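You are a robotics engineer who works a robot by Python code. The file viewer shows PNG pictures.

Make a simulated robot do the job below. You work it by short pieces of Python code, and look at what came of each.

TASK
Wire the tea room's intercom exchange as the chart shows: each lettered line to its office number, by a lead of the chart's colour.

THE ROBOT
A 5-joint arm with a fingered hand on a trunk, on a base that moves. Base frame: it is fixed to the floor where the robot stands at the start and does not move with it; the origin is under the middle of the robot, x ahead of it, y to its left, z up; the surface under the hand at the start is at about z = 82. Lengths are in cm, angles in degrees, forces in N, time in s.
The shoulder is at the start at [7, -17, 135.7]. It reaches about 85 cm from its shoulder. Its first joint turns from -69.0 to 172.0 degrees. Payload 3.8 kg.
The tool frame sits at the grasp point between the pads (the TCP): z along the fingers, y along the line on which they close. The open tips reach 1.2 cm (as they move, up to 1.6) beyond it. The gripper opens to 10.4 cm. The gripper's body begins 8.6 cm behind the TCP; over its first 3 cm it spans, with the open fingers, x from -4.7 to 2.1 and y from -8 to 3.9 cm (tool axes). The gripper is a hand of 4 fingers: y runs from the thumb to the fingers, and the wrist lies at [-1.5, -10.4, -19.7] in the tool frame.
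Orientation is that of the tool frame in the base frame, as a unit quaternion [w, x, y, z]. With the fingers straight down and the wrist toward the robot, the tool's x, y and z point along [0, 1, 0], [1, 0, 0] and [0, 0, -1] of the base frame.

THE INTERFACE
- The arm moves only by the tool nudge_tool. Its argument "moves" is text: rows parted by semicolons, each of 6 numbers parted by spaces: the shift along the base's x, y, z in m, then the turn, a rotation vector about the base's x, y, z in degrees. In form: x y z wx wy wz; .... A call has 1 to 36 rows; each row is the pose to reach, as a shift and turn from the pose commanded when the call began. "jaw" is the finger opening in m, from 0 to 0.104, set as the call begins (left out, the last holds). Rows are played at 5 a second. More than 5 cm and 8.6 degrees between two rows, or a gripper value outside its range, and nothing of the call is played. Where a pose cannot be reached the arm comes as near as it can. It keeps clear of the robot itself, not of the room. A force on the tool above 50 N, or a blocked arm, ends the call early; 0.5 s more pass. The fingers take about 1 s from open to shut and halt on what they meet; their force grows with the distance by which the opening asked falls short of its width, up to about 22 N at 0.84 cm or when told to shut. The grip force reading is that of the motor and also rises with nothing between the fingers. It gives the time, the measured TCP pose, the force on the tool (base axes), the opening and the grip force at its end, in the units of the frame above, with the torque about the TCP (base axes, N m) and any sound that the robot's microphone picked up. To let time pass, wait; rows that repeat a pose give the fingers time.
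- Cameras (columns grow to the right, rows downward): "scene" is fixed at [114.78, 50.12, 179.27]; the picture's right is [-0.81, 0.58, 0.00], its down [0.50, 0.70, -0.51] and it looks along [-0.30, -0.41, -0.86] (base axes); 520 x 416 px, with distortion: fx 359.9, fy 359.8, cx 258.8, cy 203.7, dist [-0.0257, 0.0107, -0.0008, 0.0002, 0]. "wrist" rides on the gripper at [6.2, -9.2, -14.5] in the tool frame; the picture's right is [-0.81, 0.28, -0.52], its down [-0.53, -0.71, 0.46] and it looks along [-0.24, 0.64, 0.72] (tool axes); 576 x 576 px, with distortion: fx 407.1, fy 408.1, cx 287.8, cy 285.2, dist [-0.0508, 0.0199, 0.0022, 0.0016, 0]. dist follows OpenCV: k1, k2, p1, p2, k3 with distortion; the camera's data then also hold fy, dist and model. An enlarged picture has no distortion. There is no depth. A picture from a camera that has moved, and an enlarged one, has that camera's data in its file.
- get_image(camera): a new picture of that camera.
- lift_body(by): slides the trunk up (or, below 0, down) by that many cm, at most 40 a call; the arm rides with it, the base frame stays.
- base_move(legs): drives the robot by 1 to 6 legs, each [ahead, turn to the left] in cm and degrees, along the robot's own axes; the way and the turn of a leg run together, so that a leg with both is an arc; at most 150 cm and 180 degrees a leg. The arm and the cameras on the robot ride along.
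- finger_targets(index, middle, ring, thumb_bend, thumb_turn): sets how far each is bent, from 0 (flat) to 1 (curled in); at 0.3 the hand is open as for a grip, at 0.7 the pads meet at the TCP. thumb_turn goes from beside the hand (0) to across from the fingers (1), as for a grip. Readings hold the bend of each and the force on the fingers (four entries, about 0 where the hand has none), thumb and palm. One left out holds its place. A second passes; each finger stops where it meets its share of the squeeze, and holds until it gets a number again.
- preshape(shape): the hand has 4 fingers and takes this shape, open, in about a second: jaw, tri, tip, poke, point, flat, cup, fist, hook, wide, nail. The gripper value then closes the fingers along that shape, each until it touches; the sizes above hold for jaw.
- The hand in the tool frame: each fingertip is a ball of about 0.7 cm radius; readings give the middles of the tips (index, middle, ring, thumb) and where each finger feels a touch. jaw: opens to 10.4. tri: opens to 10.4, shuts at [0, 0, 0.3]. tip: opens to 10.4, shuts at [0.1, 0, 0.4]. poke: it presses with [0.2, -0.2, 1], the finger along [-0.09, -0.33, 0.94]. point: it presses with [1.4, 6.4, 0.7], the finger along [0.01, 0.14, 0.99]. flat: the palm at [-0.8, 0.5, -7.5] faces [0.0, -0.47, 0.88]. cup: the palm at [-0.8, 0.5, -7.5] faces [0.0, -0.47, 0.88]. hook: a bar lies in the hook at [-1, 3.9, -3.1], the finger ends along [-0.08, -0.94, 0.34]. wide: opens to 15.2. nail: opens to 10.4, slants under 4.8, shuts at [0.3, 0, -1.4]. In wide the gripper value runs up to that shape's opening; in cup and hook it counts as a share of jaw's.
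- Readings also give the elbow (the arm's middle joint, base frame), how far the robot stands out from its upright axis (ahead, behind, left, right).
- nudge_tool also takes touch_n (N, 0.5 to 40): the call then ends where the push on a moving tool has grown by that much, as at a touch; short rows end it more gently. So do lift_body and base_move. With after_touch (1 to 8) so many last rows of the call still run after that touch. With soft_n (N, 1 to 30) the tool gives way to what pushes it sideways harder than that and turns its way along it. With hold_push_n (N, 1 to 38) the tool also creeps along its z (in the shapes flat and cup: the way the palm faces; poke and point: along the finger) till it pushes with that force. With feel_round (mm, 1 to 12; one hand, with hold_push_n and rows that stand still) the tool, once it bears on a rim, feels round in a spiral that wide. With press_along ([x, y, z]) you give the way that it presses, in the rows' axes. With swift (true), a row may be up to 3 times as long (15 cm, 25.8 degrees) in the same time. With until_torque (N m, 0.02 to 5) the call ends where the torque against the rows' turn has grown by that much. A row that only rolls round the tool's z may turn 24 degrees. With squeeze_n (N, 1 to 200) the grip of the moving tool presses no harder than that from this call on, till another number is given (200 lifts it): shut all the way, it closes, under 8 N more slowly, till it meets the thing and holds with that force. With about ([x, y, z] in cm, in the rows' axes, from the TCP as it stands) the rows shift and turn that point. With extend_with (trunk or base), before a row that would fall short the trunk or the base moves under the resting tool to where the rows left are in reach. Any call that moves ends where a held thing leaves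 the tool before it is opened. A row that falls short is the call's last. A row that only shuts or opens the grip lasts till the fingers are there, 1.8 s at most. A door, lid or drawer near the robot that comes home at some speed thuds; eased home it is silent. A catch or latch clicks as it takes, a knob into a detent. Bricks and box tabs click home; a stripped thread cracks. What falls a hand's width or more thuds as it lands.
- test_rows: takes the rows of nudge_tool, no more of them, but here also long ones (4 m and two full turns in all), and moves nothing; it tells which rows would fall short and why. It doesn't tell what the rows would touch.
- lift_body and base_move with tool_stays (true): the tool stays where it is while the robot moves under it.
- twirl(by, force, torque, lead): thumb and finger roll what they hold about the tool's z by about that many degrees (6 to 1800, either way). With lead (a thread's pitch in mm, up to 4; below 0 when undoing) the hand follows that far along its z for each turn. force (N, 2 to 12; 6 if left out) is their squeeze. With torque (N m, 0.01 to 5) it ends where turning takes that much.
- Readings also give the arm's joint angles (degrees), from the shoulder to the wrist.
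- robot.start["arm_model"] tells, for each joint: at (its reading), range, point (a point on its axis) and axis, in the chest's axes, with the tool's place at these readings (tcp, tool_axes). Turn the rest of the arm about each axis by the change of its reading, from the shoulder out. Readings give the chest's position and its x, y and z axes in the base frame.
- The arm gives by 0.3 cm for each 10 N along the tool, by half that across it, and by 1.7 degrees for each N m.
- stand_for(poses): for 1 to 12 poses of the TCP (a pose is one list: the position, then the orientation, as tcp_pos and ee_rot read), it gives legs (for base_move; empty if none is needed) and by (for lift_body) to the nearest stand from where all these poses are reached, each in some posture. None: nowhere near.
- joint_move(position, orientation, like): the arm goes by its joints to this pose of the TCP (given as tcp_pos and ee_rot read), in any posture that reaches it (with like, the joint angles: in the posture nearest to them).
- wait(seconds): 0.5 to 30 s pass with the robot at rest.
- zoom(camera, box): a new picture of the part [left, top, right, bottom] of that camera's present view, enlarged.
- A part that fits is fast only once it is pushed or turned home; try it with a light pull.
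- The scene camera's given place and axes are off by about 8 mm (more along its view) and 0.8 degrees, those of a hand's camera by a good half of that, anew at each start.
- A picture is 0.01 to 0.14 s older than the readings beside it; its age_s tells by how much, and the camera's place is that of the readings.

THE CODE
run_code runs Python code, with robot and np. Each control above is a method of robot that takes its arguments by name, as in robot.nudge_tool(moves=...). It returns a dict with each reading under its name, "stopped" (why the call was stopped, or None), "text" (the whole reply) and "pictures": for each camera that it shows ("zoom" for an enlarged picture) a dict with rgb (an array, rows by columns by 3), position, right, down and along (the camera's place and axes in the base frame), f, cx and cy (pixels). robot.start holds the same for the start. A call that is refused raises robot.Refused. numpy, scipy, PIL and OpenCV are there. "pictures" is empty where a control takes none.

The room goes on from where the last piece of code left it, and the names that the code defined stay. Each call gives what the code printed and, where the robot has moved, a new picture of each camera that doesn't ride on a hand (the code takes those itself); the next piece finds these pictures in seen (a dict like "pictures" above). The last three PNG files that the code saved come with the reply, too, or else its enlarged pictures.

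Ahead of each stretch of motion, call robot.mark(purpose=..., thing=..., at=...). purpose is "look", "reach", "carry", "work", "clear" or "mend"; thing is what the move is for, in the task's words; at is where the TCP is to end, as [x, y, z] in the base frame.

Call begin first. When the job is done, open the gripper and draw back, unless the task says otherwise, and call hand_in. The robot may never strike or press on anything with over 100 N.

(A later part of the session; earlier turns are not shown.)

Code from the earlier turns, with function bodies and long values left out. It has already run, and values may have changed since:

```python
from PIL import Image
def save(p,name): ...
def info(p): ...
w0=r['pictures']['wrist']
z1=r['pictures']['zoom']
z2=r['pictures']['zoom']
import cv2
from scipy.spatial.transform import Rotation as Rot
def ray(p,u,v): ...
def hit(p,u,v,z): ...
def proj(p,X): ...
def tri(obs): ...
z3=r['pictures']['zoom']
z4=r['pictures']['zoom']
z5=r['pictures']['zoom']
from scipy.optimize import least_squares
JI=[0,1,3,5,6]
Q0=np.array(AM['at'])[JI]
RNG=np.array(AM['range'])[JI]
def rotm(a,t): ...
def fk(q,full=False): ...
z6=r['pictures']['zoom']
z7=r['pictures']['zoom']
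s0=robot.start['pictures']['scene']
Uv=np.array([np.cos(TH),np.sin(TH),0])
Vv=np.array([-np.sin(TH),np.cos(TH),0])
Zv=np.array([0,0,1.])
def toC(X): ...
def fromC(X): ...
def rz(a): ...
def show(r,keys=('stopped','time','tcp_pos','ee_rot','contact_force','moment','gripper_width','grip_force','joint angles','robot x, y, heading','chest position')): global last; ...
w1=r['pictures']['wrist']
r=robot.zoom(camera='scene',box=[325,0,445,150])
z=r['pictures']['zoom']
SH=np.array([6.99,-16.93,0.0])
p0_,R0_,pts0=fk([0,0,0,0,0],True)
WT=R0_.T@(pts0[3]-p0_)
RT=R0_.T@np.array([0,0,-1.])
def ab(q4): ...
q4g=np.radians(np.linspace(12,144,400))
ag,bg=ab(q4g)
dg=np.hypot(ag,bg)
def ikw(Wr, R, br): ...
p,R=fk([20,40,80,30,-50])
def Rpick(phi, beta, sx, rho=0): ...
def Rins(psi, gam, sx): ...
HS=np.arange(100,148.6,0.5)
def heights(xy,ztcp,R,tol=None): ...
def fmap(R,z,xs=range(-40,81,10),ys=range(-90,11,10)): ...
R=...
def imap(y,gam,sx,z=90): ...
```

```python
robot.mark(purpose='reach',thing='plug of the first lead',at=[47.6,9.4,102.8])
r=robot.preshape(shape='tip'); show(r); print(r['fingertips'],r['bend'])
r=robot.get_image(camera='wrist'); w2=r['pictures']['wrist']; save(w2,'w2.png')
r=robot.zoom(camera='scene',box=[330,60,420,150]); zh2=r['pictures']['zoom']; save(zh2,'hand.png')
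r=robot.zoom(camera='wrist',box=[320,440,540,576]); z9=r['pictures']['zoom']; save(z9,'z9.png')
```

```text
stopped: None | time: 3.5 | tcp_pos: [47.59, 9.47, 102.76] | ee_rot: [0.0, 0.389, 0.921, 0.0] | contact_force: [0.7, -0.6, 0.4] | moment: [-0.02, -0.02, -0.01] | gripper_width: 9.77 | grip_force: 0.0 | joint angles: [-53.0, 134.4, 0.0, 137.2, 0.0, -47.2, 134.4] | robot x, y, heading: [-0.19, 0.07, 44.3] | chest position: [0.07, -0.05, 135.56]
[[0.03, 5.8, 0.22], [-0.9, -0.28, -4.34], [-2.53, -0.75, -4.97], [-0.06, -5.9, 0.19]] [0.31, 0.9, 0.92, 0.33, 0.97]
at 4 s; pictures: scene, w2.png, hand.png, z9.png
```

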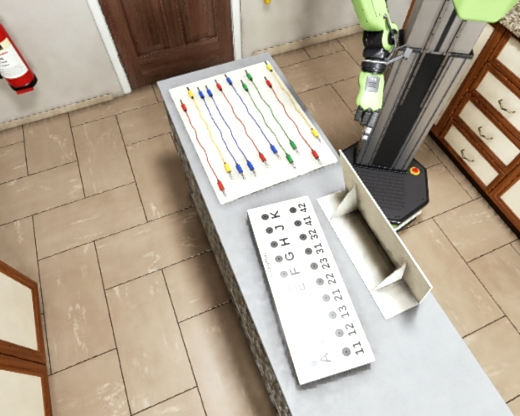

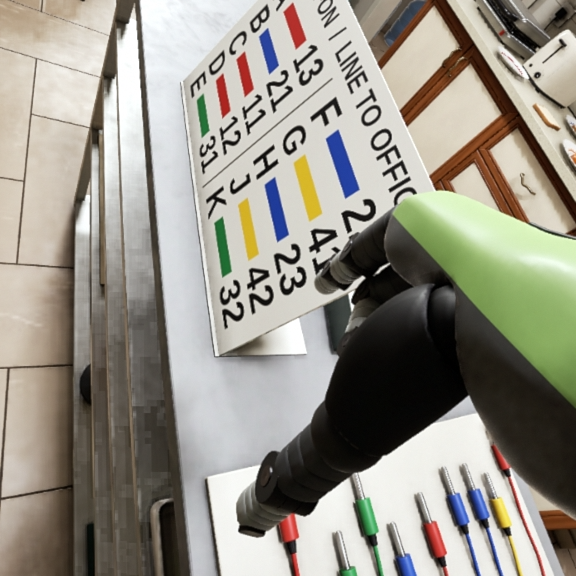

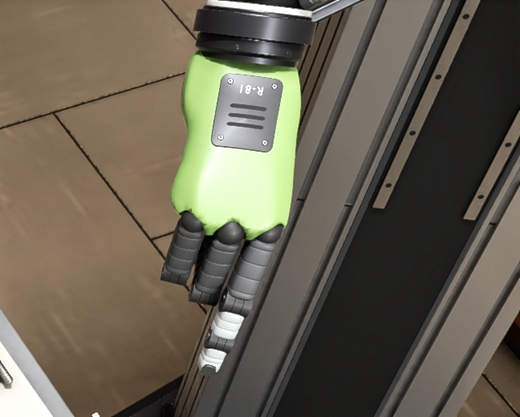

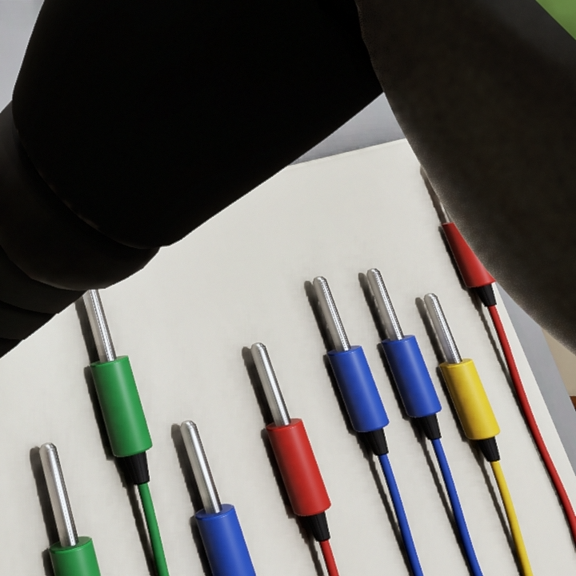

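```python
print('panel corner bottom',hit(w0,122,26,82),hit(w1,334,353,82), tri([(w0,122,26),(w1,334,353)]))
for z in (85,86,87,88,89): print(z,hit(z3,357,45,z),hit(z4,147,394,z))
print('bottom A corner',hit(z4,143,399,82))
# plug dims from z5
for n,(a,b,c,d) in dict(g1=((86,233),(168,303),(258,386),(286,407)),g2=((64,72),(141,139),(227,219),(254,243)),b=((293,177),(368,238),(447,311),(472,332))).items():
    P=[hit(z5,*k,83.1) for k in (a,b,c,d)]
    print(n,[round(np.linalg.norm(P[i+1]-P[i]),2) for i in range(3)],toC(P[1]))
o,d1=ray(z5,186,365);o,d2=ray(z5,226,317); print('dia',np.linalg.norm(d1-d2)*np.linalg.norm(hit(z5,206,341,83.1)-o))
o,d1=ray(z5,120,276);o,d2=ray(z5,134,260); print('pin dia',np.linalg.norm(d1-d2)*np.linalg.norm(hit(z5,127,268,83.1)-o))
near=[(416,216),(418,272),(359,248),(349,285),(310,261),(280,281),(248,302),(219,310),(189,308),(172,354)]
far=[(297,46),(296,89),(245,70),(234,98),(193,82),(168,99),(142,112),(120,117),(93,116),(75,150)]
for a,b in zip(near,far):
    A,B=hit(z1,*a,83.1),hit(z1,*b,83.1); print(toC(A),toC(B),np.linalg.norm(A-B).round(1))
for z in (18,24,30):
    print(z,[hit(z7,*k,z)[:2].round(0).tolist() for k in [(135,150),(165,132),(205,135),(343,215),(348,290),(305,330),(262,350)]])
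for uv in [(35,82),(20,93),(0,25),(268,3)]:
    o,d=ray(s0,*uv); oc,dc=toC(o),toC(d); print('wallthing',[ (oc+dc*(v-oc[1])/dc[1]).round(0) for v in (-140,-130)])
for uv in [(0,258),(40,285),(45,372),(0,362),(50,415)]: print('farcab',toC(hit(s0,*uv,0)),toC(hit(s0,*uv,10)))
for uv in [(0,132),(112,98),(252,55),(376,25),(132,91),(236,62)]: print('wall',toC(hit(s0,*uv,0)))
r=robot.zoom(camera='scene',box=[0,230,200,416]); save(r['pictures']['zoom'],'a.png')
r=robot.zoom(camera='scene',box=[0,0,280,200]); save(r['pictures']['zoom'],'b.png')
r=robot.zoom(camera='scene',box=[330,0,520,250]); save(r['pictures']['zoom'],'c.png')
```

```text
panel corner bottom [86.21  4.22 82.  ] [69.42 11.55 82.  ] (array([78.66,  7.48, 80.43]), [np.float64(7.359752282725933), np.float64(7.359752282725915)])
85 [68.06 11.4  85.  ] [103.19  50.69  85.  ]
86 [68.56 11.81 86.  ] [103.32  50.68  86.  ]
87 [69.05 12.23 87.  ] [103.44  50.67  87.  ]
88 [69.55 12.64 88.  ] [103.56  50.67  88.  ]
89 [70.04 13.05 89.  ] [103.69  50.66  89.  ]
bottom A corner [103.22  50.78  82.  ]
g1 [np.float64(2.82), np.float64(3.31), np.float64(0.93)] [59.01  6.23 83.1 ]
g2 [np.float64(2.79), np.float64(3.31), np.float64(1.02)] [62.69 11.09 83.1 ]
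b [np.float64(2.82), np.float64(3.27), np.float64(0.99)] [65.92  5.35 83.1 ]
dia 1.7456518789519067
pin dia 0.5899405862656443
[49.    2.71 83.1 ] [ 49.91 -35.24  83.1 ] 38.0
[53.21 11.36 83.1 ] [ 53.93 -26.49  83.1 ] 37.9
[58.55  4.73 83.1 ] [ 59.37 -33.32  83.1 ] 38.1
[62.41  9.78 83.1 ] [ 63.17 -28.3   83.1 ] 38.1
[65.43  4.21 83.1 ] [ 67.56 -33.9   83.1 ] 38.2
[70.37  5.71 83.1 ] [ 72.25 -31.91  83.1 ] 37.7
[75.46  7.22 83.1 ] [ 76.69 -30.81  83.1 ] 38.0
[79.33  6.95 83.1 ] [ 79.99 -31.08  83.1 ] 38.0
[82.73  5.17 83.1 ] [ 83.56 -32.81  83.1 ] 38.0
[87.11 10.92 83.1 ] [ 87.98 -27.23  83.1 ] 38.2
18 [[-5.0, -28.0], [-14.0, -28.0], [-20.0, -22.0], [-28.0, 11.0], [-15.0, 24.0], [-1.0, 25.0], [10.0, 23.0]]
24 [[-0.0, -25.0], [-9.0, -25.0], [-15.0, -20.0], [-23.0, 12.0], [-10.0, 25.0], [4.0, 26.0], [14.0, 24.0]]
30 [[4.0, -22.0], [-4.0, -22.0], [-10.0, -17.0], [-18.0, 13.0], [-5.0, 26.0], [8.0, 27.0], [17.0, 25.0]]
wallthing [array([ 159., -140.,   30.]), array([ 156., -130.,   37.])]
wallthing [array([ 170., -140.,   25.]), array([ 167., -130.,   33.])]
wallthing [array([ 157., -140.,   67.]), array([ 155., -130.,   72.])]
wallthing [array([   4., -140.,   43.]), array([   8., -130.,   50.])]
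farcab [200.66 -46.43   0.  ] [195.1  -39.69  10.  ]
farcab [182.18 -22.59   0.  ] [177.64 -17.18  10.  ]
farcab [184.48  20.86   0.  ] [179.81  23.84  10.  ]
farcab [203.44   8.4    0.  ] [197.72  12.08  10.  ]
farcab [184.44  39.39  -0.  ] [179.78  41.34  10.  ]
wall [ 196.32 -141.56    0.  ]
wall [ 121.04 -143.79    0.  ]
wall [  12.33 -148.24    0.  ]
wall [ -97.08 -144.19    0.  ]
wall [ 106.42 -145.19    0.  ]
wall [  26.63 -145.37    0.  ]
at 7 s; pictures: a.png, b.png, c.png
```

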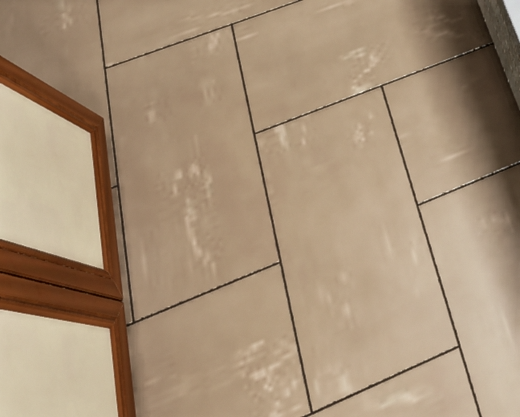

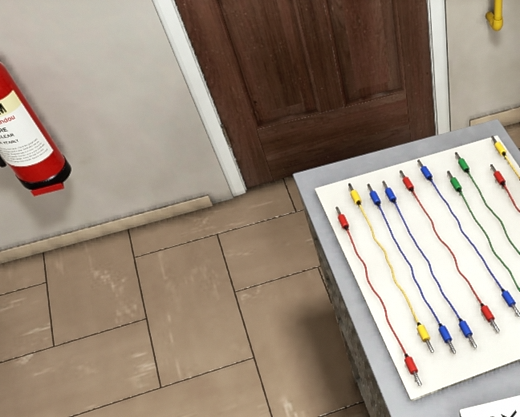

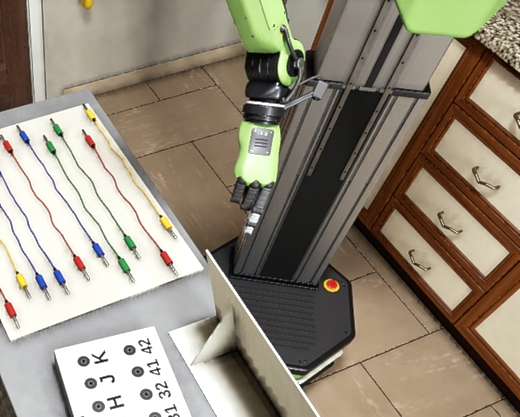

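```python
ZP=86.5
letters='A B C D E F G H J K'.split(); numbers='11 12 13 21 22 23 31 32 41 42'.split()
obs={'K':(z3,177,132),'J':(z3,194.5,188),'H':(z3,214,246),'G':(z3,234,307),'F':(z3,255,371),'42':(z3,293,103.5),'41':(z3,313,158),'32':(z3,335,215),'31':(z3,357.5,274.5),'23':(z3,381,337),'22':(z3,405,402),
 'A':(z4,194,309),'E':(z4,106,38),'11':(z4,320,270),'12':(z4,294,199),'13':(z4,268,131),'21':(z4,244,67)}
for k,o in obs.items(): print(k,toC(hit(*o,ZP)))
def elbow_of(q): return fk(q,True)[2][2]
for yy in (-38,-42,-46,-54,-62,-70,-76,-80,-84):
    s=f'{yy}: '
    for x in range(15,66,5):
        hs=heights((x,yy),83.2,Rpick(0,38,1))
        s+=f"{x}:"+(','.join(f"{h:.0f}{'' if b>0 else '^'}(e{elbow_of(q)[2]+h:.0f})" for h,b,q in hs) or '.')+'  '
    print(s)
for yy in (-44,-48,-52,-56,-60):
    print('ins y',yy)
    for psi in range(-10,131,10):
        s=''
        for x in range(-15,56,5):
            hs=[a for a in heights((x,yy),88.7,Rins(psi,52,1)) if a[1]>0]
            s+=f"{hs[0][0]:5.0f}" if hs else '    .'
        print(f'{psi:4d}',s)
```

```text
K [79.4  28.47 86.5 ]
J [80.04 32.98 86.5 ]
H [80.59 37.48 86.5 ]
G [81.17 42.   86.5 ]
F [81.75 46.54 86.5 ]
42 [70.87 29.58 86.5 ]
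41 [71.48 34.07 86.5 ]
32 [72.03 38.6  86.5 ]
31 [72.61 43.11 86.5 ]
23 [73.2  47.65 86.5 ]
22 [73.81 52.14 86.5 ]
A [84.68 69.14 86.5 ]
E [82.3  51.11 86.5 ]
11 [76.13 70.25 86.5 ]
12 [75.5  65.75 86.5 ]
13 [74.94 61.19 86.5 ]
21 [74.35 56.7  86.5 ]
-38: 15:.  20:.  25:.  30:.  35:.  40:112(e91)  45:108(e84)  50:.  55:.  60:.  65:.  
-42: 15:.  20:.  25:.  30:.  35:.  40:116(e100)  45:115(e93)  50:112(e87)  55:103(e80)  60:.  65:.  
-46: 15:.  20:.  25:.  30:.  35:.  40:120(e106)  45:120(e99)  50:118(e93)  55:113(e88)  60:101(e80)  65:.  
-54: 15:.  20:.  25:.  30:.  35:.  40:124(e112),122^(e122)  45:126(e105)  50:126(e102)  55:124(e99)  60:119(e95)  65:108(e89)  
-62: 15:.  20:.  25:.  30:.  35:.  40:130(e112)  45:134(e110)  50:134(e109)  55:132(e107)  60:127(e105)  65:119(e101)  
-70: 15:.  20:.  25:.  30:142(e118)  35:126(e117)  40:.  45:.  50:.  55:.  60:.  65:.  
-76: 15:.  20:136(e116)  25:134(e116)  30:127(e116)  35:.  40:.  45:.  50:.  55:.  60:.  65:.  
-80: 15:.  20:130(e114)  25:126(e115)  30:122(e115)  35:.  40:114^(e114)  45:.  50:.  55:.  60:.  65:.  
-84: 15:.  20:122(e112)  25:120(e112)  30:.  35:.  40:108^(e109)  45:.  50:.  55:.  60:.  65:.  
ins y -44
 -10   148  148  147  146    .    .    .    .    .    .    .    .    .    .    .
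   0     .  140  140    .    .    .    .    .    .    .    .    .    .    .    .
  10     .    .  133    .    .    .    .    .    .    .    .    .    .    .    .
  20     .    .    .    .    .    .    .    .    .    .    .    .    .    .    .
  30     .    .    .    .    .    .    .    .    .    .    .    .    .    .    .
  40     .    .    .    .    .    .    .    .    .    .    .    .    .    .    .
  50     .    .    .    .    .    .    .    .    .    .    .    .    .    .    .
  60     .    .    .    .    .    .    .    .    .    .    .    .    .    .    .
  70     .    .    .    .    .    .    .    .    .    .    .    .    .    .    .
  80     .    .    .    .    .    .    .    .    .    .    .    .    .    .    .
  90     .    .    .    .    .    .    .    .    .    .    .  113  108    .    .
 100     .    .    .    .    .    .    .    .    .    .    .  116  116  114  110
 110     .    .    .    .    .    .    .    .    .    .    .    .  120  123  124
 120     .    .    .    .    .    .    .    .    .    .    .    .    .  135    .
 130     .    .    .    .    .    .    .    .    .    .    .  146  130    .    .
ins y -48
 -10     .    .    .    .  146    .    .    .    .    .    .    .    .    .    .
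   0   142  144  144  142  140    .    .    .    .    .    .    .    .    .    .
  10     .    .  137  137    .    .    .    .    .    .    .    .    .    .    .
  20     .    .    .  132    .    .    .    .    .    .    .    .    .    .    .
  30     .    .    .    .    .    .    .    .    .    .    .    .    .    .    .
  40     .    .    .    .    .    .    .    .    .    .    .    .    .    .    .
  50     .    .    .    .    .    .    .    .    .    .    .    .    .    .    .
  60     .    .    .    .    .    .    .  122  119    .    .    .    .    .    .
  70     .    .    .    .    .    .    .    .    .  118  113    .    .    .    .
  80     .    .    .    .    .    .    .    .    .    .  117  114  105    .    .
  90     .    .    .    .    .    .    .    .    .    .    .  117  115  110    .
 100     .    .    .    .    .    .    .    .    .    .    .    .  120  120  117
 110     .    .    .    .    .    .    .    .    .    .    .    .    .  126  129
 120     .    .    .    .    .    .    .    .    .    .    .    .    .    .    .
 130     .    .    .    .    .    .    .    .    .    .    .  143  131    .    .
ins y -52
 -10     .    .    .    .  148  144    .    .    .    .    .    .    .    .    .
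   0   146  146  146  145  143  140    .    .    .    .    .    .    .    .    .
  10     .  140  140  140  139  136    .    .    .    .    .    .    .    .    .
  20     .    .    .  136  135  134    .    .    .    .    .    .    .    .    .
  30     .    .    .    .  132  131  129    .    .    .    .    .    .    .    .
  40     .    .    .    .    .  128  128  126    .    .    .    .    .    .    .
  50     .    .    .    .    .    .  126  125  122    .    .    .    .    .    .
  60     .    .    .    .    .    .    .    .  123  120  114    .    .    .    .
  70     .    .    .    .    .    .    .    .    .  122  118  113    .    .    .
  80     .    .    .    .    .    .    .    .    .    .    .  118  114    .    .
  90     .    .    .    .    .    .    .    .    .    .    .  120  119  116  110
 100     .    .    .    .    .    .    .    .    .    .    .    .  122  123  122
 110     .    .    .    .    .    .    .    .    .    .    .    .    .  131  136
 120     .    .    .    .    .    .    .    .    .    .    .    .  142    .    .
 130     .    .    .    .    .    .    .    .    .    .  147  140  131  120    .
ins y -56
 -10     .    .    .    .    .  145  140    .    .    .    .    .    .    .    .
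   0     .    .  148  147  145  142  138    .    .    .    .    .    .    .    .
  10   141  142  143  142  141  139  136    .    .    .    .    .    .    .    .
  20     .    .  138  138  138  136  134  130    .    .    .    .    .    .    .
  30     .    .    .    .  134  134  132  129    .    .    .    .    .    .    .
  40     .    .    .    .    .  132  130  128  125    .    .    .    .    .    .
  50     .    .    .    .    .    .    .  128  126  122  114    .    .    .    .
  60     .    .    .    .    .    .    .    .  126  124  119  111    .    .    .
  70     .    .    .    .    .    .    .    .    .    .  122  118  110    .    .
  80     .    .    .    .    .    .    .    .    .    .    .  120  118  112    .
  90     .    .    .    .    .    .    .    .    .    .    .    .  122  120  116
 100     .    .    .    .    .    .    .    .    .    .    .    .  123  126  127
 110     .    .    .    .    .    .    .    .    .    .    .    .    .  138    .
 120     .    .    .    .    .    .    .    .    .    .    .  147  132    .    .
 130     .    .    .    .    .    .    .    .    .    .  144  138  130  120    .
ins y -60
 -10     .    .    .    .  148  144  140  134    .    .    .    .    .    .    .
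   0     .    .    .  148  146  143  138  133    .    .    .    .    .    .    .
  10   144  144  144  144  142  140  137  132    .    .    .    .    .    .    .
  20     .    .  140  140  140  138  136  132  126    .    .    .    .    .    .
  30     .    .    .  136  136  136  134  132  127  120    .    .    .    .    .
  40     .    .    .    .    .  133  132  131  128  122  112    .    .    .    .
  50     .    .    .    .    .    .  131  130  128  124  119    .    .    .    .
  60     .    .    .    .    .    .    .    .  128  126  122  116    .    .    .
  70     .    .    .    .    .    .    .    .    .    .  124  120  115    .    .
  80     .    .    .    .    .    .    .    .    .    .    .  123  121  116  103
  90     .    .    .    .    .    .    .    .    .    .    .    .  124  124  121
 100     .    .    .    .    .    .    .    .    .    .    .    .  125  131  132
 110     .    .    .    .    .    .    .    .    .    .    .    .  146    .    .
 120     .    .    .    .    .    .    .    .    .    .  148  141  130    .    .
 130     .    .    .    .    .    .    .    .    .  146  142  136  128    .    .
at 7 s; pictures: none, as the robot has not moved
```

```python
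for xy in [(45,-43),(48,-47),(45,-55),(50,-59),(50,-64),(50,-68),(25,-68),(25,-72),(25,-77),(22,-81)]:
    print('pick',xy,[(h,b,q.round()) for h,b,q in heights(xy,83.2,Rpick(0,38,1))])
for xy,psi in [((5,-56),10),((15,-58),20),((15,-58),0),((5,-48),10),((25,-49),60),((35,-49),80),((45,-49),100)]:
    print('ins',xy,psi,[(h,b,q.round()) for h,b,q in heights(xy,88.7,Rins(psi,52,1))])
def simlegs(x,y,th,legs):
    out=[]
    for a,t in legs:
        n=40
        for i in range(n):
            m=np.radians(th+t/n/2); x+=a/n*np.cos(m); y+=a/n*np.sin(m); th+=t/n; out.append((x,y,th))
    return np.array(out)
legs=[[-50,33],[-66,90],[-62,0],[-66,90],[-30,0]]
P=simlegs(0,0,44.25+12.8,legs)
print(P[39::40])
def boxd(p,u0,u1,v0,v1): return np.hypot(np.maximum(np.maximum(u0-p[:,0],p[:,0]-u1),0),np.maximum(np.maximum(v0-p[:,1],p[:,1]-v1),0))
print('counter',boxd(P,44,94,-46,200).min(),'wall',P[:,1].min()+143,'ext',np.hypot(P[:,0]-160,P[:,1]+134).min(),'cab',boxd(P,176,250,-20,200).min(),P[:,0].min())
```

```text
pick (45, -43) [(np.float64(116.5), 1, array([-12.,  50., 124., -87., 126.]))]
pick (48, -47) [(np.float64(119.5), 1, array([ -8.,  48., 111., -76., 122.]))]
pick (45, -55) [(np.float64(127.0), 1, array([-15.,  52.,  94., -54., 129.]))]
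pick (50, -59) [(np.float64(130.5), 1, array([  2.,  43.,  71., -43., 114.]))]
pick (50, -64) [(np.float64(136.0), 1, array([ 15.,  39.,  39., -21., 104.]))]
pick (50, -68) []
pick (25, -68) []
pick (25, -72) []
pick (25, -77) [(np.float64(132.0), 1, array([-26.,  60.,  41.,   5., 141.]))]
pick (22, -81) [(np.float64(127.0), 1, array([-33.,  66.,  36.,  13., 150.]))]
ins (5, -56) 10 [(np.float64(141.0), 1, array([-36.,  46.,  91., -98.,  74.]))]
ins (15, -58) 20 [(np.float64(134.5), 1, array([ -28.,   53.,   98., -104.,   63.]))]
ins (15, -58) 0 [(np.float64(138.5), 1, array([ -12.,   45.,   76., -107.,   63.]))]
ins (5, -48) 10 []
ins (25, -49) 60 [(np.float64(120.0), 1, array([ -39.,   75.,  139., -110.,   57.]))]
ins (35, -49) 80 [(np.float64(118.0), 1, array([-29.,  75., 134., -93.,  39.]))]
ins (45, -49) 100 [(np.float64(120.0), 1, array([-15.,  61., 120., -66.,  10.])), (np.float64(118.5), -1, array([-51., 115., 122., -66.,  75.]))]
[[-13.96 -47.29  90.05]
 [ 28.09 -89.28 180.05]
 [ 90.09 -89.22 180.05]
 [132.08 -47.17 270.05]
 [132.05 -17.17 270.05]]
counter 38.0488231775104 wall 53.72337965804542 ext 69.4555208530137 cab 43.94887334190634 -13.964151087197932
at 7 s; pictures: none, as the robot has not moved
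```

```python
def basepose(r):
    c=toC(r['chest position']); ax=np.array(r['chest axes'][0]); hd=np.degrees(np.arctan2(ax@Vv,ax@Uv))
    return c[0],c[1],hd,c[2]
robot.mark(purpose='reach',thing='red lead (round the island to its free side)',at=fromC([72.2,-31.9,92]).round(1).tolist())
r=robot.base_move(legs=[[-50,33],[-66,90],[-60,0]]); show(r); print(basepose(r))
r=robot.get_image(camera='wrist'); w3=r['pictures']['wrist']; save(w3,'w3.png')
```

```text
stopped: None | time: 16.9 | tcp_pos: [31.8, -69.88, 102.85] | ee_rot: [0.001, -0.628, 0.779, -0.001] | contact_force: [-0.6, -0.5, 0.5] | moment: [0.0, -0.03, 0.01] | gripper_width: 9.77 | grip_force: 0.0 | joint angles: [-53.0, 134.3, 0.0, 137.3, 0.0, -47.3, 134.3] | robot x, y, heading: [65.97, -104.15, 167.4] | chest position: [65.8, -104.15, 135.68]
(np.float64(87.23910354037359), np.float64(-86.98391410756348), np.float64(-179.48084014876844), np.float64(135.68))
at 17 s; pictures: scene, w3.png
```

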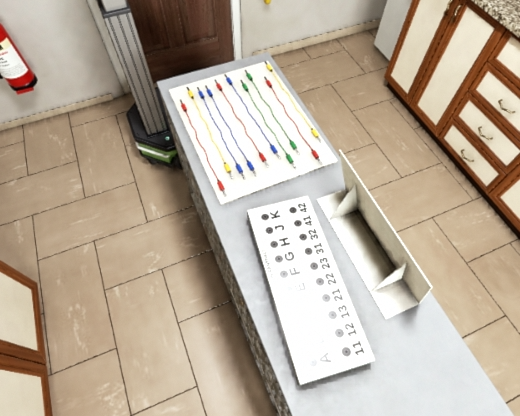

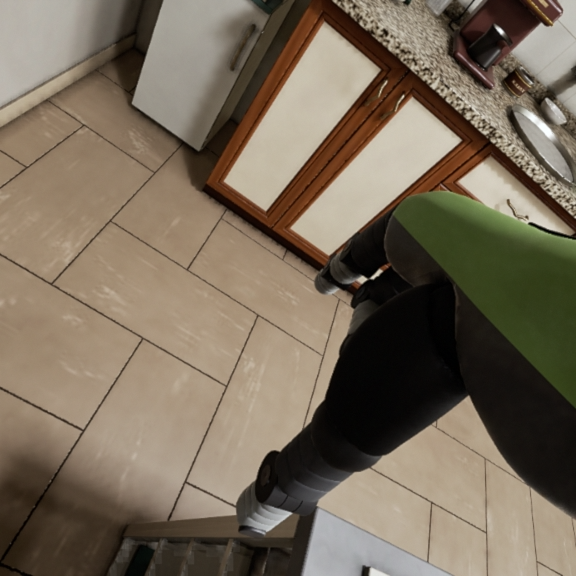

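```python
legs=[[-69.5,89.4],[-61.5,0]]
print(simlegs(87.24,-86.98,180.52,legs)[39::40])
r=robot.base_move(legs=legs); show(r); print(basepose(r), r['stands out'])
r=robot.get_image(camera='wrist'); w4=r['pictures']['wrist']; save(w4,'w4.png')
r=robot.zoom(camera='scene',box=[60,40,220,200]); zh3=r['pictures']['zoom']; save(zh3,'hand.png')
```

```text
[[131.38 -42.5  269.92]
 [131.47  19.   269.92]]
stopped: None | time: 26.8 | tcp_pos: [96.35, -45.32, 102.9] | ee_rot: [0.0, 0.995, -0.099, 0.0] | contact_force: [0.0, 0.4, 0.1] | moment: [-0.01, -0.01, -0.01] | gripper_width: 9.77 | grip_force: 0.0 | joint angles: [-53.0, 134.4, 0.0, 137.2, 0.0, -47.2, 134.4] | robot x, y, heading: [129.99, -10.71, -101.2] | chest position: [130.19, -10.75, 135.74]
(np.float64(129.33634078645056), np.float64(18.36054334629364), np.float64(-88.63803532137132), np.float64(135.74)) [47.3, 27.2, 30.9, 49.1]
at 27 s; pictures: scene, w4.png, hand.png
```

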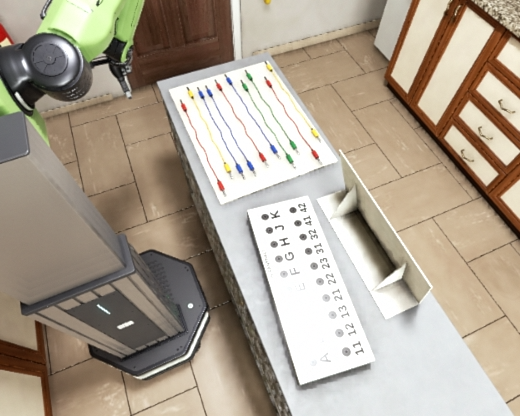

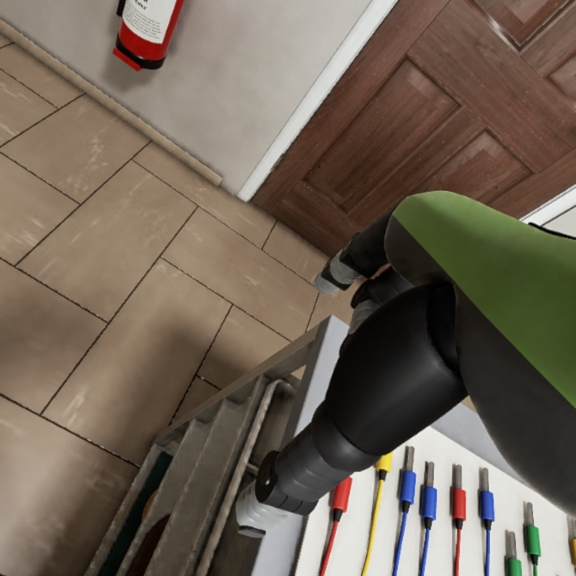

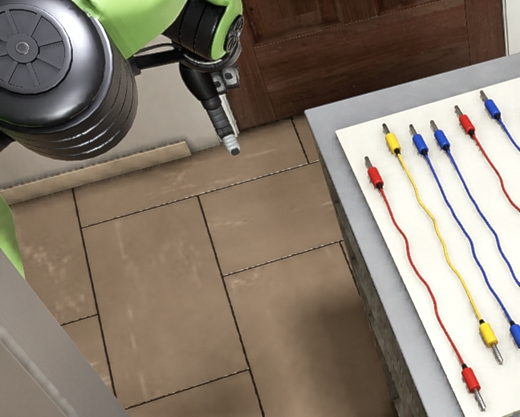

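```python
def zoom(cam,box):
    W,H=(520,416) if cam=='scene' else (576,576)
    box=[int(round(b)) for b in box]
    dx=max(0,-box[0])-max(0,box[2]-W); dy=max(0,-box[1])-max(0,box[3]-H)
    box=[box[0]+dx,box[1]+dy,box[2]+dx,box[3]+dy]
    p=robot.zoom(camera=cam,box=box)['pictures']['zoom']; p=dict(p); p['cam']=cam; return p
for p in (w0,w1,w2,w4,z5,z9): p['cam']='wrist'
for p in (s0,z1,z2,z3,z4): p['cam']='scene'
CAL={'wrist':np.zeros(6),'scene':np.zeros(6)}
def cal(p,c=None):
    c=CAL[p['cam']] if c is None else c
    M=np.stack([p['right'],p['down'],p['along']],1); U,_,Vt=np.linalg.svd(M); M=U@Vt
    q=dict(p); q['position']=np.array(p['position'])+M@c[:3]
    M2=M@Rot.from_rotvec(np.radians(c[3:])).as_matrix()
    q['right'],q['down'],q['along']=M2.T
    return q
def proj(p,X):
    X=np.atleast_2d(np.array(X,float))-p['position']
    z=X@p['along']; x=X@p['right']/z; y=X@p['down']/z
    if 'dist' in p:
        k1,k2,p1,p2,k3=p['dist']; r2=x*x+y*y; k=1+k1*r2+k2*r2*r2
        x,y=x*k+2*p1*x*y+p2*(r2+2*x*x), y*k+p1*(r2+2*y*y)+2*p2*x*y
    return np.stack([p['f']*x+p['cx'],p.get('fy',p['f'])*y+p['cy']],-1)
def score(rgb,col):
    f=rgb.astype(np.float32); R,G,B=f[...,0],f[...,1],f[...,2]; m=f.max(-1)+25
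    if col=='red': return (R-np.maximum(G,B))/m
    if col=='blue': return (B-np.maximum(R,G*0.9))/m
    if col=='green': return (G-np.maximum(R,B*0.9))/m*1.3
    if col=='yellow': return (np.minimum(R,G*1.2)-B)/m*0.8
RB,LB=0.85,3.3
ANG=np.linspace(0,2*np.pi,48,endpoint=False); NK=np.stack([np.cos(ANG),np.sin(ANG)],1)
CA=np.linspace(0,2*np.pi,72,endpoint=False)
def circle(c,d,r):
    a=np.cross(d,[0.3,0.2,1.]); a/=np.linalg.norm(a); b=np.cross(d,a)
    return c+r*(np.outer(np.cos(CA),a)+np.outer(np.sin(CA),b))
def bodypts(c,d,rb=None,lb=None):
    rb=rb or RB; lb=lb or LB
    return np.vstack([circle(c+d*lb/2,d,rb),circle(c-d*lb/2,d,rb)])
def bodymask(p,col,c,d,thr=0.24,grow=1.9):
    pc=cal(p); uv=proj(pc,bodypts(c,d,RB*grow,LB*1.5)); H,W=p['rgb'].shape[:2]
    ctr=proj(pc,c)[0]
    if not(0<ctr[0]<W and 0<ctr[1]<H): return None
    x0,y0=np.maximum(uv.min(0).astype(int)-3,0); x1,y1=np.minimum(uv.max(0).astype(int)+4,[W,H])
    rad=RB*p['f']/np.linalg.norm(c-pc['position']); up=max(1,int(np.ceil(30/rad)))
    sc=cv2.resize(score(cv2.GaussianBlur(p['rgb'][y0:y1,x0:x1],(0,0),0.6),col),None,fx=up,fy=up,interpolation=cv2.INTER_CUBIC)
    m=(sc>thr).astype(np.uint8); k=max(3,int(rad*up*0.12)*2+1)
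    m=cv2.morphologyEx(m,cv2.MORPH_OPEN,cv2.getStructuringElement(cv2.MORPH_ELLIPSE,(k,k)))
    n,lab,st,cen=cv2.connectedComponentsWithStats(m)
    cand=[i for i in range(1,n) if st[i,4]>1.2*(rad*up)**2]
    if not cand: return None
    cc=(ctr-[x0,y0]+0.5)*up-0.5
    i=min(cand,key=lambda i:np.linalg.norm(cen[i]-cc)/np.sqrt(st[i,4]))
    ys,xs=np.nonzero(lab==i); pts=(np.stack([xs,ys],1)+0.5)/up-0.5+[x0,y0]
    edge=pts[:,0].min()<1 or pts[:,1].min()<1 or pts[:,0].max()>W-2 or pts[:,1].max()>H-2
    return dict(h=(pts@NK.T).max(0)+0.5/up,edge=edge,rad=rad,cen=pts.mean(0))
COL=['yellow','red','green','green','blue','red','blue','blue','yellow','red']
PL={}
for i,(a,b) in enumerate(zip(near,far)):
    PL[i,'n']=[hit(z1,*a,83.1),Vv.copy()]; PL[i,'f']=[hit(z1,*b,83.1),-Vv]
pics=[w0,w2,w4,z5,z9]
pics+= [zoom('scene',b) for b in ([170,70,257,140],[215,55,302,125],[205,135,292,205],[255,110,342,180])]
pics+= [zoom('wrist',b) for b in ([320,430,466,576],[430,430,576,576])]
OBS=[]
skip={(0,'f',2),(1,'f',2)}
for j,p in enumerate(pics):
    for k,(c,d) in PL.items():
        m=bodymask(p,COL[k[0]],c,d)
        if m and not m['edge']: OBS.append((j,k,m))
def hmodel(pc,c,d,rb=None,lb=None): return (proj(pc,bodypts(c,d,rb,lb))@NK.T).max(0)
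for j,k,m in OBS:
    r_=m['h']-hmodel(cal(pics[j]),*PL[k]); A=np.c_[NK,np.ones(48)]; s=np.linalg.lstsq(A,r_,rcond=None)[0]
    m['q']=np.std(r_-A@s)/m['rad']; m['b']=s[2]/m['rad']
    print(j,k,(s/m['rad']*RB).round(2),round(m['q'],2),end=' ; ')
save(pics[-2],'a.png'); save(pics[5],'b.png')
```

```text
0 (0, 'f') [ 0.11 -0.49 -0.19] 0.08 ; 0 (1, 'f') [-0.23 -0.69 -0.69] 0.32 ; 0 (2, 'n') [ 0.46 -0.23 -0.32] 0.06 ; 0 (3, 'n') [ 0.47  0.07 -0.34] 0.08 ; 0 (3, 'f') [-2.51 -2.56 -0.78] 0.1 ; 0 (4, 'n') [ 0.69  0.08 -0.31] 0.06 ; 0 (5, 'n') [ 0.51  0.02 -0.26] 0.07 ; 0 (6, 'n') [ 0.35 -0.13 -0.33] 0.08 ; 0 (7, 'n') [ 0.35 -0.05 -0.32] 0.07 ; 0 (8, 'n') [ 0.31 -0.03 -0.26] 0.09 ; 0 (9, 'n') [ 0.5   0.06 -0.27] 0.08 ; 1 (1, 'n') [ 0.95 -0.02 -0.71] 0.32 ; 1 (3, 'n') [ 0.31 -0.39 -0.29] 0.09 ; 1 (5, 'n') [ 0.35 -0.51 -0.26] 0.1 ; 1 (6, 'n') [ 0.3  -0.66 -0.32] 0.11 ; 1 (7, 'n') [ 0.28 -0.52 -0.32] 0.11 ; 1 (8, 'n') [ 0.23 -0.64 -0.29] 0.11 ; 1 (9, 'n') [ 0.2  -0.24 -0.37] 0.25 ; 2 (2, 'f') [ 1.48  2.11 -0.29] 0.08 ; 2 (4, 'f') [ 1.28  1.6  -0.27] 0.06 ; 2 (5, 'f') [ 1.17  1.16 -0.19] 0.07 ; 2 (6, 'f') [-1.6  -0.22 -0.23] 0.08 ; 2 (7, 'f') [ 1.13  1.66 -0.23] 0.04 ; 2 (8, 'f') [ 1.03  2.23 -0.56] 0.3 ; 2 (9, 'f') [ 1.1   1.86 -0.28] 0.19 ; 3 (2, 'n') [ 0.53 -0.16 -0.3 ] 0.07 ; 3 (3, 'n') [ 0.55  0.16 -0.32] 0.1 ; 3 (4, 'n') [ 0.74  0.14 -0.29] 0.07 ; 3 (5, 'n') [ 0.57  0.14 -0.2 ] 0.07 ; 3 (6, 'n') [ 0.41 -0.05 -0.27] 0.06 ; 4 (3, 'n') [ 0.32 -0.42 -0.28] 0.06 ; 4 (5, 'n') [ 0.34 -0.52 -0.23] 0.07 ; 4 (6, 'n') [ 0.3 -0.7 -0.3] 0.07 ; 4 (7, 'n') [ 0.28 -0.58 -0.31] 0.07 ; 4 (8, 'n') [ 0.23 -0.71 -0.25] 0.06 ; 4 (9, 'n') [ 0.21 -0.23 -0.39] 0.24 ; 5 (2, 'f') [ 0.07  0.08 -0.2 ] 0.05 ; 5 (3, 'f') [ 0.06 -0.06 -0.2 ] 0.05 ; 5 (4, 'f') [-0.05 -0.08 -0.19] 0.06 ; 5 (5, 'f') [-0.18 -0.31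 -0.16] 0.06 ; 5 (6, 'f') [-0.04  0.07 -0.19] 0.05 ; 5 (7, 'f') [ 0.   -0.03 -0.2 ] 0.05 ; 5 (8, 'f') [-0.08 -0.   -0.13] 0.05 ; 5 (9, 'f') [-0.03  0.02 -0.16] 0.04 ; 6 (0, 'f') [ 0.01  0.19 -0.13] 0.05 ; 6 (1, 'f') [-0.01 -0.07 -0.16] 0.04 ; 6 (2, 'f') [ 0.06  0.07 -0.2 ] 0.05 ; 6 (3, 'f') [ 0.05 -0.07 -0.2 ] 0.05 ; 6 (4, 'f') [-0.07 -0.1  -0.19] 0.06 ; 6 (5, 'f') [-0.19 -0.32 -0.15] 0.06 ; 7 (4, 'n') [-0.19 -0.2  -0.18] 0.06 ; 7 (5, 'n') [-0.15 -0.03 -0.15] 0.05 ; 7 (6, 'n') [-0.04  0.06 -0.17] 0.05 ; 7 (7, 'n') [-0.   -0.02 -0.18] 0.04 ; 7 (8, 'n') [-0.12  0.09 -0.13] 0.05 ; 7 (9, 'n') [-0.17  0.   -0.15] 0.04 ; 8 (0, 'n') [-0.09  0.29 -0.13] 0.05 ; 8 (1, 'n') [-0.26  0.11 -0.17] 0.04 ; 8 (2, 'n') [-0.03  0.07 -0.18] 0.04 ; 8 (3, 'n') [ 0.07 -0.13 -0.18] 0.05 ; 8 (4, 'n') [-0.17 -0.2  -0.18] 0.06 ; 8 (5, 'n') [-0.13 -0.04 -0.15] 0.05 ; 9 (5, 'f') [ 1.22  1.22 -0.15] 0.09 ; 9 (6, 'f') [-1.52 -0.21 -0.24] 0.05 ; 9 (7, 'f') [ 1.19  1.76 -0.2 ] 0.04 ; 9 (8, 'f') [ 1.18  2.38 -0.62] 0.34 ; 9 (9, 'f') [ 1.17  1.95 -0.3 ] 0.22 ; 10 (2, 'f') [ 1.57  2.22 -0.26] 0.07 ; 10 (4, 'f') [ 1.38  1.74 -0.22] 0.04 ; 10 (5, 'f') [ 1.24  1.25 -0.18] 0.07 ;
at 30 s; pictures: a.png, b.png
```

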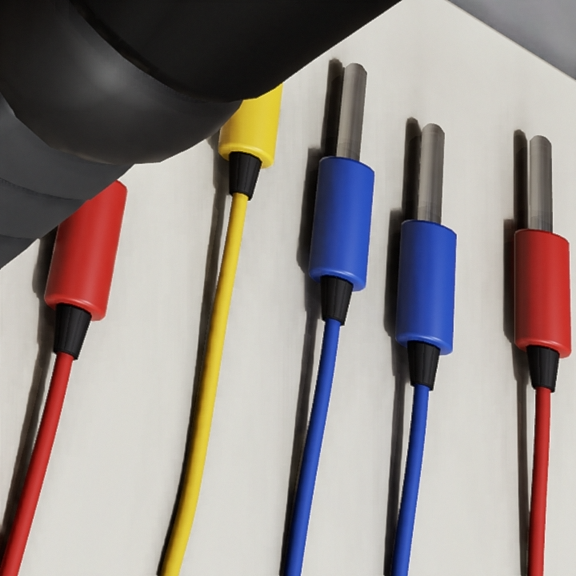

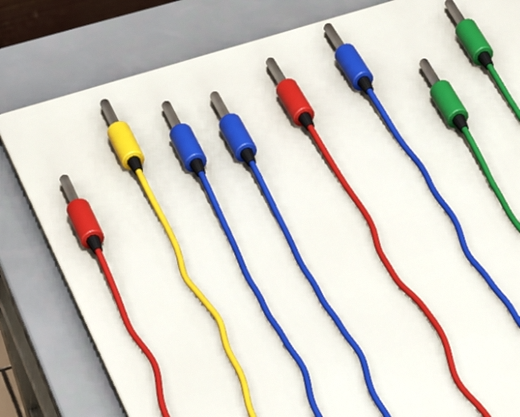

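```python
keys=list(PL)
def BA(OBS,extra=None):
    global RB,LB,ZM
    def unpack(x):
        return x[:6],x[6:12],x[12],x[13],x[14],x[15:].reshape(-1,3)
    def f(x):
        cw,cs,rb,lb,zm,P=unpack(x); out=[cw[:3]/0.35,cw[3:]/0.35,cs[:3]/[0.6,0.6,1.0],cs[3:]/0.55,[(zm-83)/1.0]]
        pcs=[cal(p,cw if p['cam']=='wrist' else cs) for p in pics]
        for j,k,m in OBS:
            u,v,ph=P[keys.index(k)]; c=np.array([u,v,zm]); d=np.array([np.cos(ph),np.sin(ph),0])
            out.append((m['h']-hmodel(pcs[j],c,d,rb,lb))/m['rad']*0.75/0.12/(1 if m['rad']>15 else 1.6))
        out.append((P[:,2]-ph0)/0.2)
        if extra: out.append(extra(cw,cs,zm))
        return np.concatenate(out)
    ph0=np.array([np.arctan2(PL[k][1][1],PL[k][1][0]) for k in keys])
    x0=np.r_[CAL['wrist'],CAL['scene'],RB,LB,PL[keys[0]][0][2],np.array([[*PL[k][0][:2],ph0[i]] for i,k in enumerate(keys)]).ravel()]
    s=least_squares(f,x0,loss='soft_l1',max_nfev=25)
    cw,cs,RB,LB,ZM,P=unpack(s.x); CAL['wrist']=cw; CAL['scene']=cs
    for i,k in enumerate(keys): PL[k]=[np.array([P[i,0],P[i,1],ZM]),np.array([np.cos(P[i,2]),np.sin(P[i,2]),0])]
    cov=np.linalg.pinv(s.jac.T@s.jac)
    print('wrist',cw,'scene',cs,'r,l,z',RB,LB,ZM,'cost',s.cost,'sd',np.sqrt(np.diag(cov))[:15])
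good=[(j,k,m) for j,k,m in OBS if m['q']<0.12 and not(k==(6,'f') and j in(2,9)) and not (j==0 and k==(3,'f'))]
BA(good)
OBS=[]
for j,p in enumerate(pics):
    for k,(c,d) in PL.items():
        m=bodymask(p,COL[k[0]],c,d)
        if m and not m['edge']:
            r_=m['h']-hmodel(cal(p),c,d); A=np.c_[NK,np.ones(48)]; s=np.linalg.lstsq(A,r_,rcond=None)[0]
            m['q']=np.std(r_-A@s)/m['rad']; m['s']=s/m['rad']*RB
            if m['q']<0.1 and np.abs(m['s']).max()<0.5: OBS.append((j,k,m))
BA(OBS)
for j,k,m in OBS:
    r_=m['h']-hmodel(cal(pics[j]),*PL[k]); s=np.linalg.lstsq(A,r_,rcond=None)[0]
    if pics[j]['cam']=='wrist': print(j,k,(s/m['rad']*RB).round(2),end=' ; ')
print()
for k in keys:
    c,d=PL[k]; dc=toC(d); print(k,COL[k[0]],toC(c),round(np.degrees(np.arctan2(dc[1],dc[0])),1))
```

```text
wrist [-0.41 -0.18 -0.48  0.2  -0.57 -0.24] scene [ 0.71  1.21  1.49  0.52  0.05 -0.33] r,l,z 0.7072879337531929 2.974281001193636 83.30464293112973 cost 163.75492220771682 sd [0.28 0.25 0.38 0.1  0.11 0.03 0.42 0.41 0.55 0.14 0.2  0.08 0.01 0.01 0.52]
wrist [-0.41 -0.15 -0.49  0.26 -0.56 -0.25] scene [ 0.87  1.14  1.34  0.48 -0.02 -0.35] r,l,z 0.711872235838186 2.966994632509477 83.32607946950395 cost 185.3972799795774 sd [0.27 0.24 0.38 0.09 0.1  0.03 0.39 0.39 0.53 0.13 0.18 0.07 0.01 0.01 0.52]
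0 (0, 'f') [0.05 0.   0.07] ; 0 (2, 'n') [-0.05 -0.06 -0.07] ; 0 (3, 'n') [-0.08 -0.06 -0.08] ; 0 (4, 'n') [-0.02 -0.04 -0.07] ; 0 (5, 'n') [-0.04 -0.03 -0.02] ; 0 (6, 'n') [-0.04 -0.07 -0.09] ; 0 (7, 'n') [ 0.01 -0.06 -0.09] ; 0 (8, 'n') [ 0.    0.03 -0.04] ; 0 (9, 'n') [ 0.02 -0.02 -0.03] ; 1 (3, 'n') [ 0.02  0.02 -0.03] ; 2 (2, 'f') [-0.02 -0.05 -0.06] ; 2 (4, 'f') [-0.03 -0.05 -0.05] ; 2 (5, 'f') [-0.04 -0.04  0.03] ; 2 (6, 'f') [-0.04 -0.05 -0.02] ; 2 (7, 'f') [-0.02 -0.04 -0.03] ; 3 (2, 'n') [ 0.    0.02 -0.03] ; 3 (3, 'n') [-0.02  0.01 -0.04] ; 3 (4, 'n') [ 0.01 -0.   -0.04] ; 3 (5, 'n') [0.01 0.07 0.05] ; 3 (6, 'n') [ 0.02  0.01 -0.02] ; 4 (3, 'n') [ 0.03  0.   -0.02] ; 4 (5, 'n') [-0.06 -0.03  0.05] ; 4 (6, 'n') [-0.01 -0.01 -0.02] ; 4 (7, 'n') [ 0.01  0.01 -0.03] ; 4 (8, 'n') [-0.04  0.    0.04] ; 9 (5, 'f') [-0.03 -0.02  0.08] ; 9 (6, 'f') [0.02 0.01 0.  ] ; 9 (7, 'f') [0.01 0.01 0.01] ; 10 (2, 'f') [ 0.01  0.02 -0.  ] ; 10 (4, 'f') [0.02 0.02 0.  ] ; 10 (5, 'f') [0.   0.01 0.05] ; 
(0, 'n') yellow [49.03  3.6  83.33] 91.3
(0, 'f') yellow [ 49.86 -34.26  83.33] -88.7
(1, 'n') red [53.24 11.96 83.33] 90.4
(1, 'f') red [ 53.7  -25.77  83.33] -89.4
(2, 'n') green [58.29  5.5  83.33] 90.5
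(2, 'f') green [ 59.12 -32.28  83.33] -90.0
(3, 'n') green [61.91 10.35 83.33] 91.0
(3, 'f') green [ 62.82 -27.44  83.33] -89.5
(4, 'n') blue [65.13  4.67 83.33] 92.7
(4, 'f') blue [ 67.26 -33.04  83.33] -88.0
(5, 'n') red [69.99  6.36 83.33] 92.3
(5, 'f') red [ 71.96 -31.33  83.33] -85.4
(6, 'n') blue [75.04  8.09 83.33] 91.8
(6, 'f') blue [ 76.35 -29.66  83.33] -89.0
(7, 'n') blue [78.79  7.8  83.33] 90.9
(7, 'f') blue [ 79.54 -29.99  83.33] -89.8
(8, 'n') yellow [82.23  6.12 83.33] 90.7
(8, 'f') yellow [ 83.16 -31.65  83.33] -88.9
(9, 'n') red [86.59 11.76 83.33] 90.8
(9, 'f') red [ 87.48 -25.99  83.33] -89.0
at 30 s; pictures: none, as the robot has not moved
```

```python
def quatR(q): return Rot.from_quat([q[1],q[2],q[3],q[0]]).as_matrix()
def Rquat(R): x,y,z,w=Rot.from_matrix(R).as_quat(); return [w,x,y,z]
def state(r=None):
    r=r or last
    Rc=np.array(r['chest axes']).T; U,_,Vt=np.linalg.svd(Rc); Rc=U@Vt
    return dict(c=np.array(r['chest position'],float),Rc=Rc,q=np.array(r['joint angles'])[JI],p=np.array(r['tcp_pos'],float),R=quatR(r['ee_rot']))
def fkw(st,q,dh=0,dx=0,full=False):
    p,R,pts=fk(q,True); c=st['c']+Zv*dh+st['Rc'][:,0]*dx
    if full: return c+st['Rc']@p,st['Rc']@R,c+pts@st['Rc'].T
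    return c+st['Rc']@p,st['Rc']@R
def rotdiff(Ra,Rb): return np.degrees(Rot.from_matrix(Ra@Rb.T).as_rotvec())
def rows_from(poses,p0,R0):
    return '; '.join(' '.join(f'{v:.5f}' for v in np.r_[(p-p0)/100,rotdiff(R,R0)]) for p,R in poses)
def resample(poses,p0,R0,ds=4.0,da=7.5,ease=True):
    allp=[(p0,R0)]+list(poses)
    s=np.r_[0,np.cumsum([max(np.linalg.norm(b[0]-a[0])/ds,np.linalg.norm(rotdiff(b[1],a[1]))/da) for a,b in zip(allp[:-1],allp[1:])])]
    n=int(np.ceil(s[-1]+(1.0 if ease and s[-1]>2 else 0))); n=max(n,1)
    w=np.ones(n)
    if ease and n>2: w[0]=w[-1]=0.5
    t=np.cumsum(w)/w.sum()*s[-1]; out=[]
    for tt in t:
        i=min(np.searchsorted(s,tt-1e-9),len(s)-1); i=max(i,1); a=(tt-s[i-1])/max(s[i]-s[i-1],1e-9)
        A,B=allp[i-1],allp[i]
        out.append((A[0]+a*(B[0]-A[0]),Rot.from_rotvec(np.radians(rotdiff(B[1],A[1]))*a).as_matrix()@A[1]))
    return out
def ik(st,p,R,q0,dh=0,dx=0,W=None,G=np.zeros(3)):
    # nearest reachable pose; W weights the turn error (3x3, per degree)
    W=np.eye(3)*0.1 if W is None else W
    def f(q):
        pp,RR=fkw(st,q,dh,dx); return np.r_[(pp+RR@G-p)*3,W@rotdiff(RR,R),(q-q0)*0.0005]
    s=least_squares(f,np.clip(q0,RNG[:,0]+0.6,RNG[:,1]-0.6),bounds=(RNG[:,0]+0.5,RNG[:,1]-0.5))
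    pp,RR=fkw(st,s.x,dh,dx); return s.x,pp+RR@G-p,rotdiff(RR,R)
def azim(d): return np.degrees(np.arctan2(d[1],d[0]))
GT=np.array([0.05,0,0.55])
st=state(); print(fkw(st,st['q'])[0]-st['p'],rotdiff(fkw(st,st['q'])[1],st['R']))
c,d=PL[5,'f']; g=c-0.3*d; Rp=Rpick(azim(d),38,1)
for dh in range(-12,3,2):
    q,ep,er=ik(st,g,Rp,np.array([2,43,71,-43,114.]),dh,G=GT); print(dh,q,ep,er@Rp)
q1,ep,er=ik(st,g+Zv*6,Rp,np.array([2,43,71,-43,114.]),0,G=GT); print(q1,ep,er)
poses=[fkw(st,st['q']+(q1-st['q'])*a) for a in np.linspace(0,1,41)[1:]]
print(np.array([toC(p) for p,R in poses[::4]]))
rs=resample(poses,st['p'],st['R']); print(len(rs))
print(robot.test_rows(moves=rows_from(rs,st['p'],st['R']))['text'])
```

```text
[ 0.04 -0.04  0.05] [-0.04  0.01 -0.07]
-12 [-12.22  55.74  89.81 -49.32 128.02] [ 0.  0. -0.] [-4.26  2.84 -1.79]
-10 [-10.34  52.83  86.36 -47.23 124.9 ] [ 0.  0. -0.] [-3.4   2.03 -1.28]
-8 [ -8.54  50.18  82.62 -44.79 122.08] [ 0.  0. -0.] [-2.5   1.35 -0.84]
-6 [ -6.73  47.73  78.58 -42.05 119.45] [ 0. -0. -0.] [-1.59  0.78 -0.48]
-4 [ -4.85  45.44  74.18 -39.   116.95] [ 0. -0. -0.] [-0.69  0.3  -0.19]
-2 [ -2.82  43.28  69.35 -35.64 114.52] [-0.  0.  0.] [ 0.19 -0.08  0.05]
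0 [ -0.59  41.22  63.99 -31.92 112.11] [-0.  0.  0.] [ 1.03 -0.37  0.23]
2 [  1.97  39.26  57.92 -27.74 109.66] [-0.  0.  0.] [ 1.82 -0.58  0.35]
[ -6.73  47.73  78.58 -42.05 119.45] [ 0. -0. -0.] [-0.55  1.65 -0.6 ]
[[103.   -24.17 103.42]
 [ 98.34 -28.62 105.43]
 [ 93.13 -31.8  107.31]
 [ 87.67 -33.71 108.67]
 [ 82.31 -34.44 109.16]
 [ 77.45 -34.24 108.5 ]
 [ 73.46 -33.41 106.56]
 [ 70.72 -32.32 103.35]
 [ 69.54 -31.32  99.02]
 [ 70.17 -30.71  93.88]]
16
every row is in reach
fingertips at the last pose, as now bent (base frame): [[57.6, -45.1, 89.6], [64.3, -42.3, 92.7], [64.9, -40.7, 92.3], [69.2, -46.9, 89.3]]
at 32 s; pictures: scene
```

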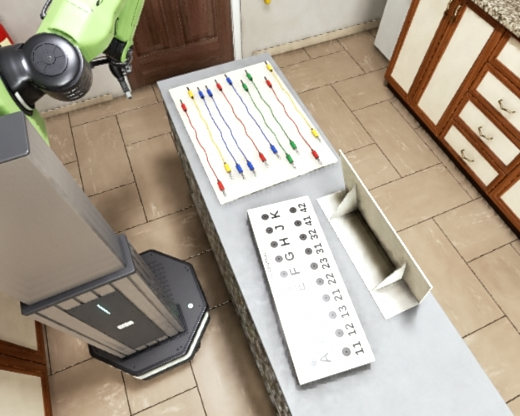

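```python
def play(rs,st=None,**kw):
    st=st or state()
    r=robot.nudge_tool(moves=rows_from(rs,st['p'],st['R']),**kw); show(r)
    s=state(r); print('  miss',s['p']-rs[-1][0],rotdiff(s['R'],rs[-1][1]),'tips',r['fingertips'][0],r['fingertips'][3])
    extra=[l for l in r['text'].split('\n') if not any(l.startswith(k) for k in ('time','tcp_pos','ee_rot','contact_force','moment','gripper_width','grip_force','shape','bend','finger forces','fingertips:','joint angles','elbow','trunk travel','robot x','stands out','chest'))]
    if extra: print('  ',extra)
    return r
def wpic():
    p=dict(robot.get_image(camera='wrist')['pictures']['wrist']); p['cam']='wrist'; return p
def zat(cam,X,half,ref=None):
    ref=ref or (wpic() if cam=='wrist' else s0)
    u,v=proj(cal(ref),X)[0]; hy=half*(0.8 if cam=='scene' else 1)
    return zoom(cam,[u-half,v-hy,u+half,v+hy])
robot.mark(purpose='reach',thing='red lead, first plug',at=g.round(1).tolist())
r=play(rs,jaw=0.03); print(r['fingertips'])
w5=wpic(); save(w5,'w.png')
za=zat('wrist',(c+state()['p'])/2,120,w5); save(za,'a.png')
zb=zat('scene',state()['p']+[0,0,2],44); save(zb,'b.png')
```

```text
stopped: None | time: 36.1 | tcp_pos: [63.49, -45.74, 89.55] | ee_rot: [-0.26, -0.618, 0.712, -0.207] | contact_force: [-1.1, -0.1, 0.9] | moment: [-0.01, 0.03, 0.02] | gripper_width: 3.0 | grip_force: 0.2 | joint angles: [-7.0, 47.8, 0.0, 79.1, 0.0, -42.2, 119.6] | robot x, y, heading: [129.99, -10.72, -101.3] | chest position: [130.2, -10.72, 135.78]
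  miss [ 0.14  0.08 -0.17] [-0.03 -0.02  0.17] tips [-0.02, 2.15, 0.43] [-0.01, -2.33, 0.31]
   ["joints allow a turn about the tool's z of: [0.0, 0.0]"]
[[-0.02, 2.15, 0.43], [-0.84, -0.4, -4.65], [-2.49, -0.71, -5.45], [-0.01, -2.33, 0.31]]
at 36 s; pictures: scene, w.png, a.png, b.png
```

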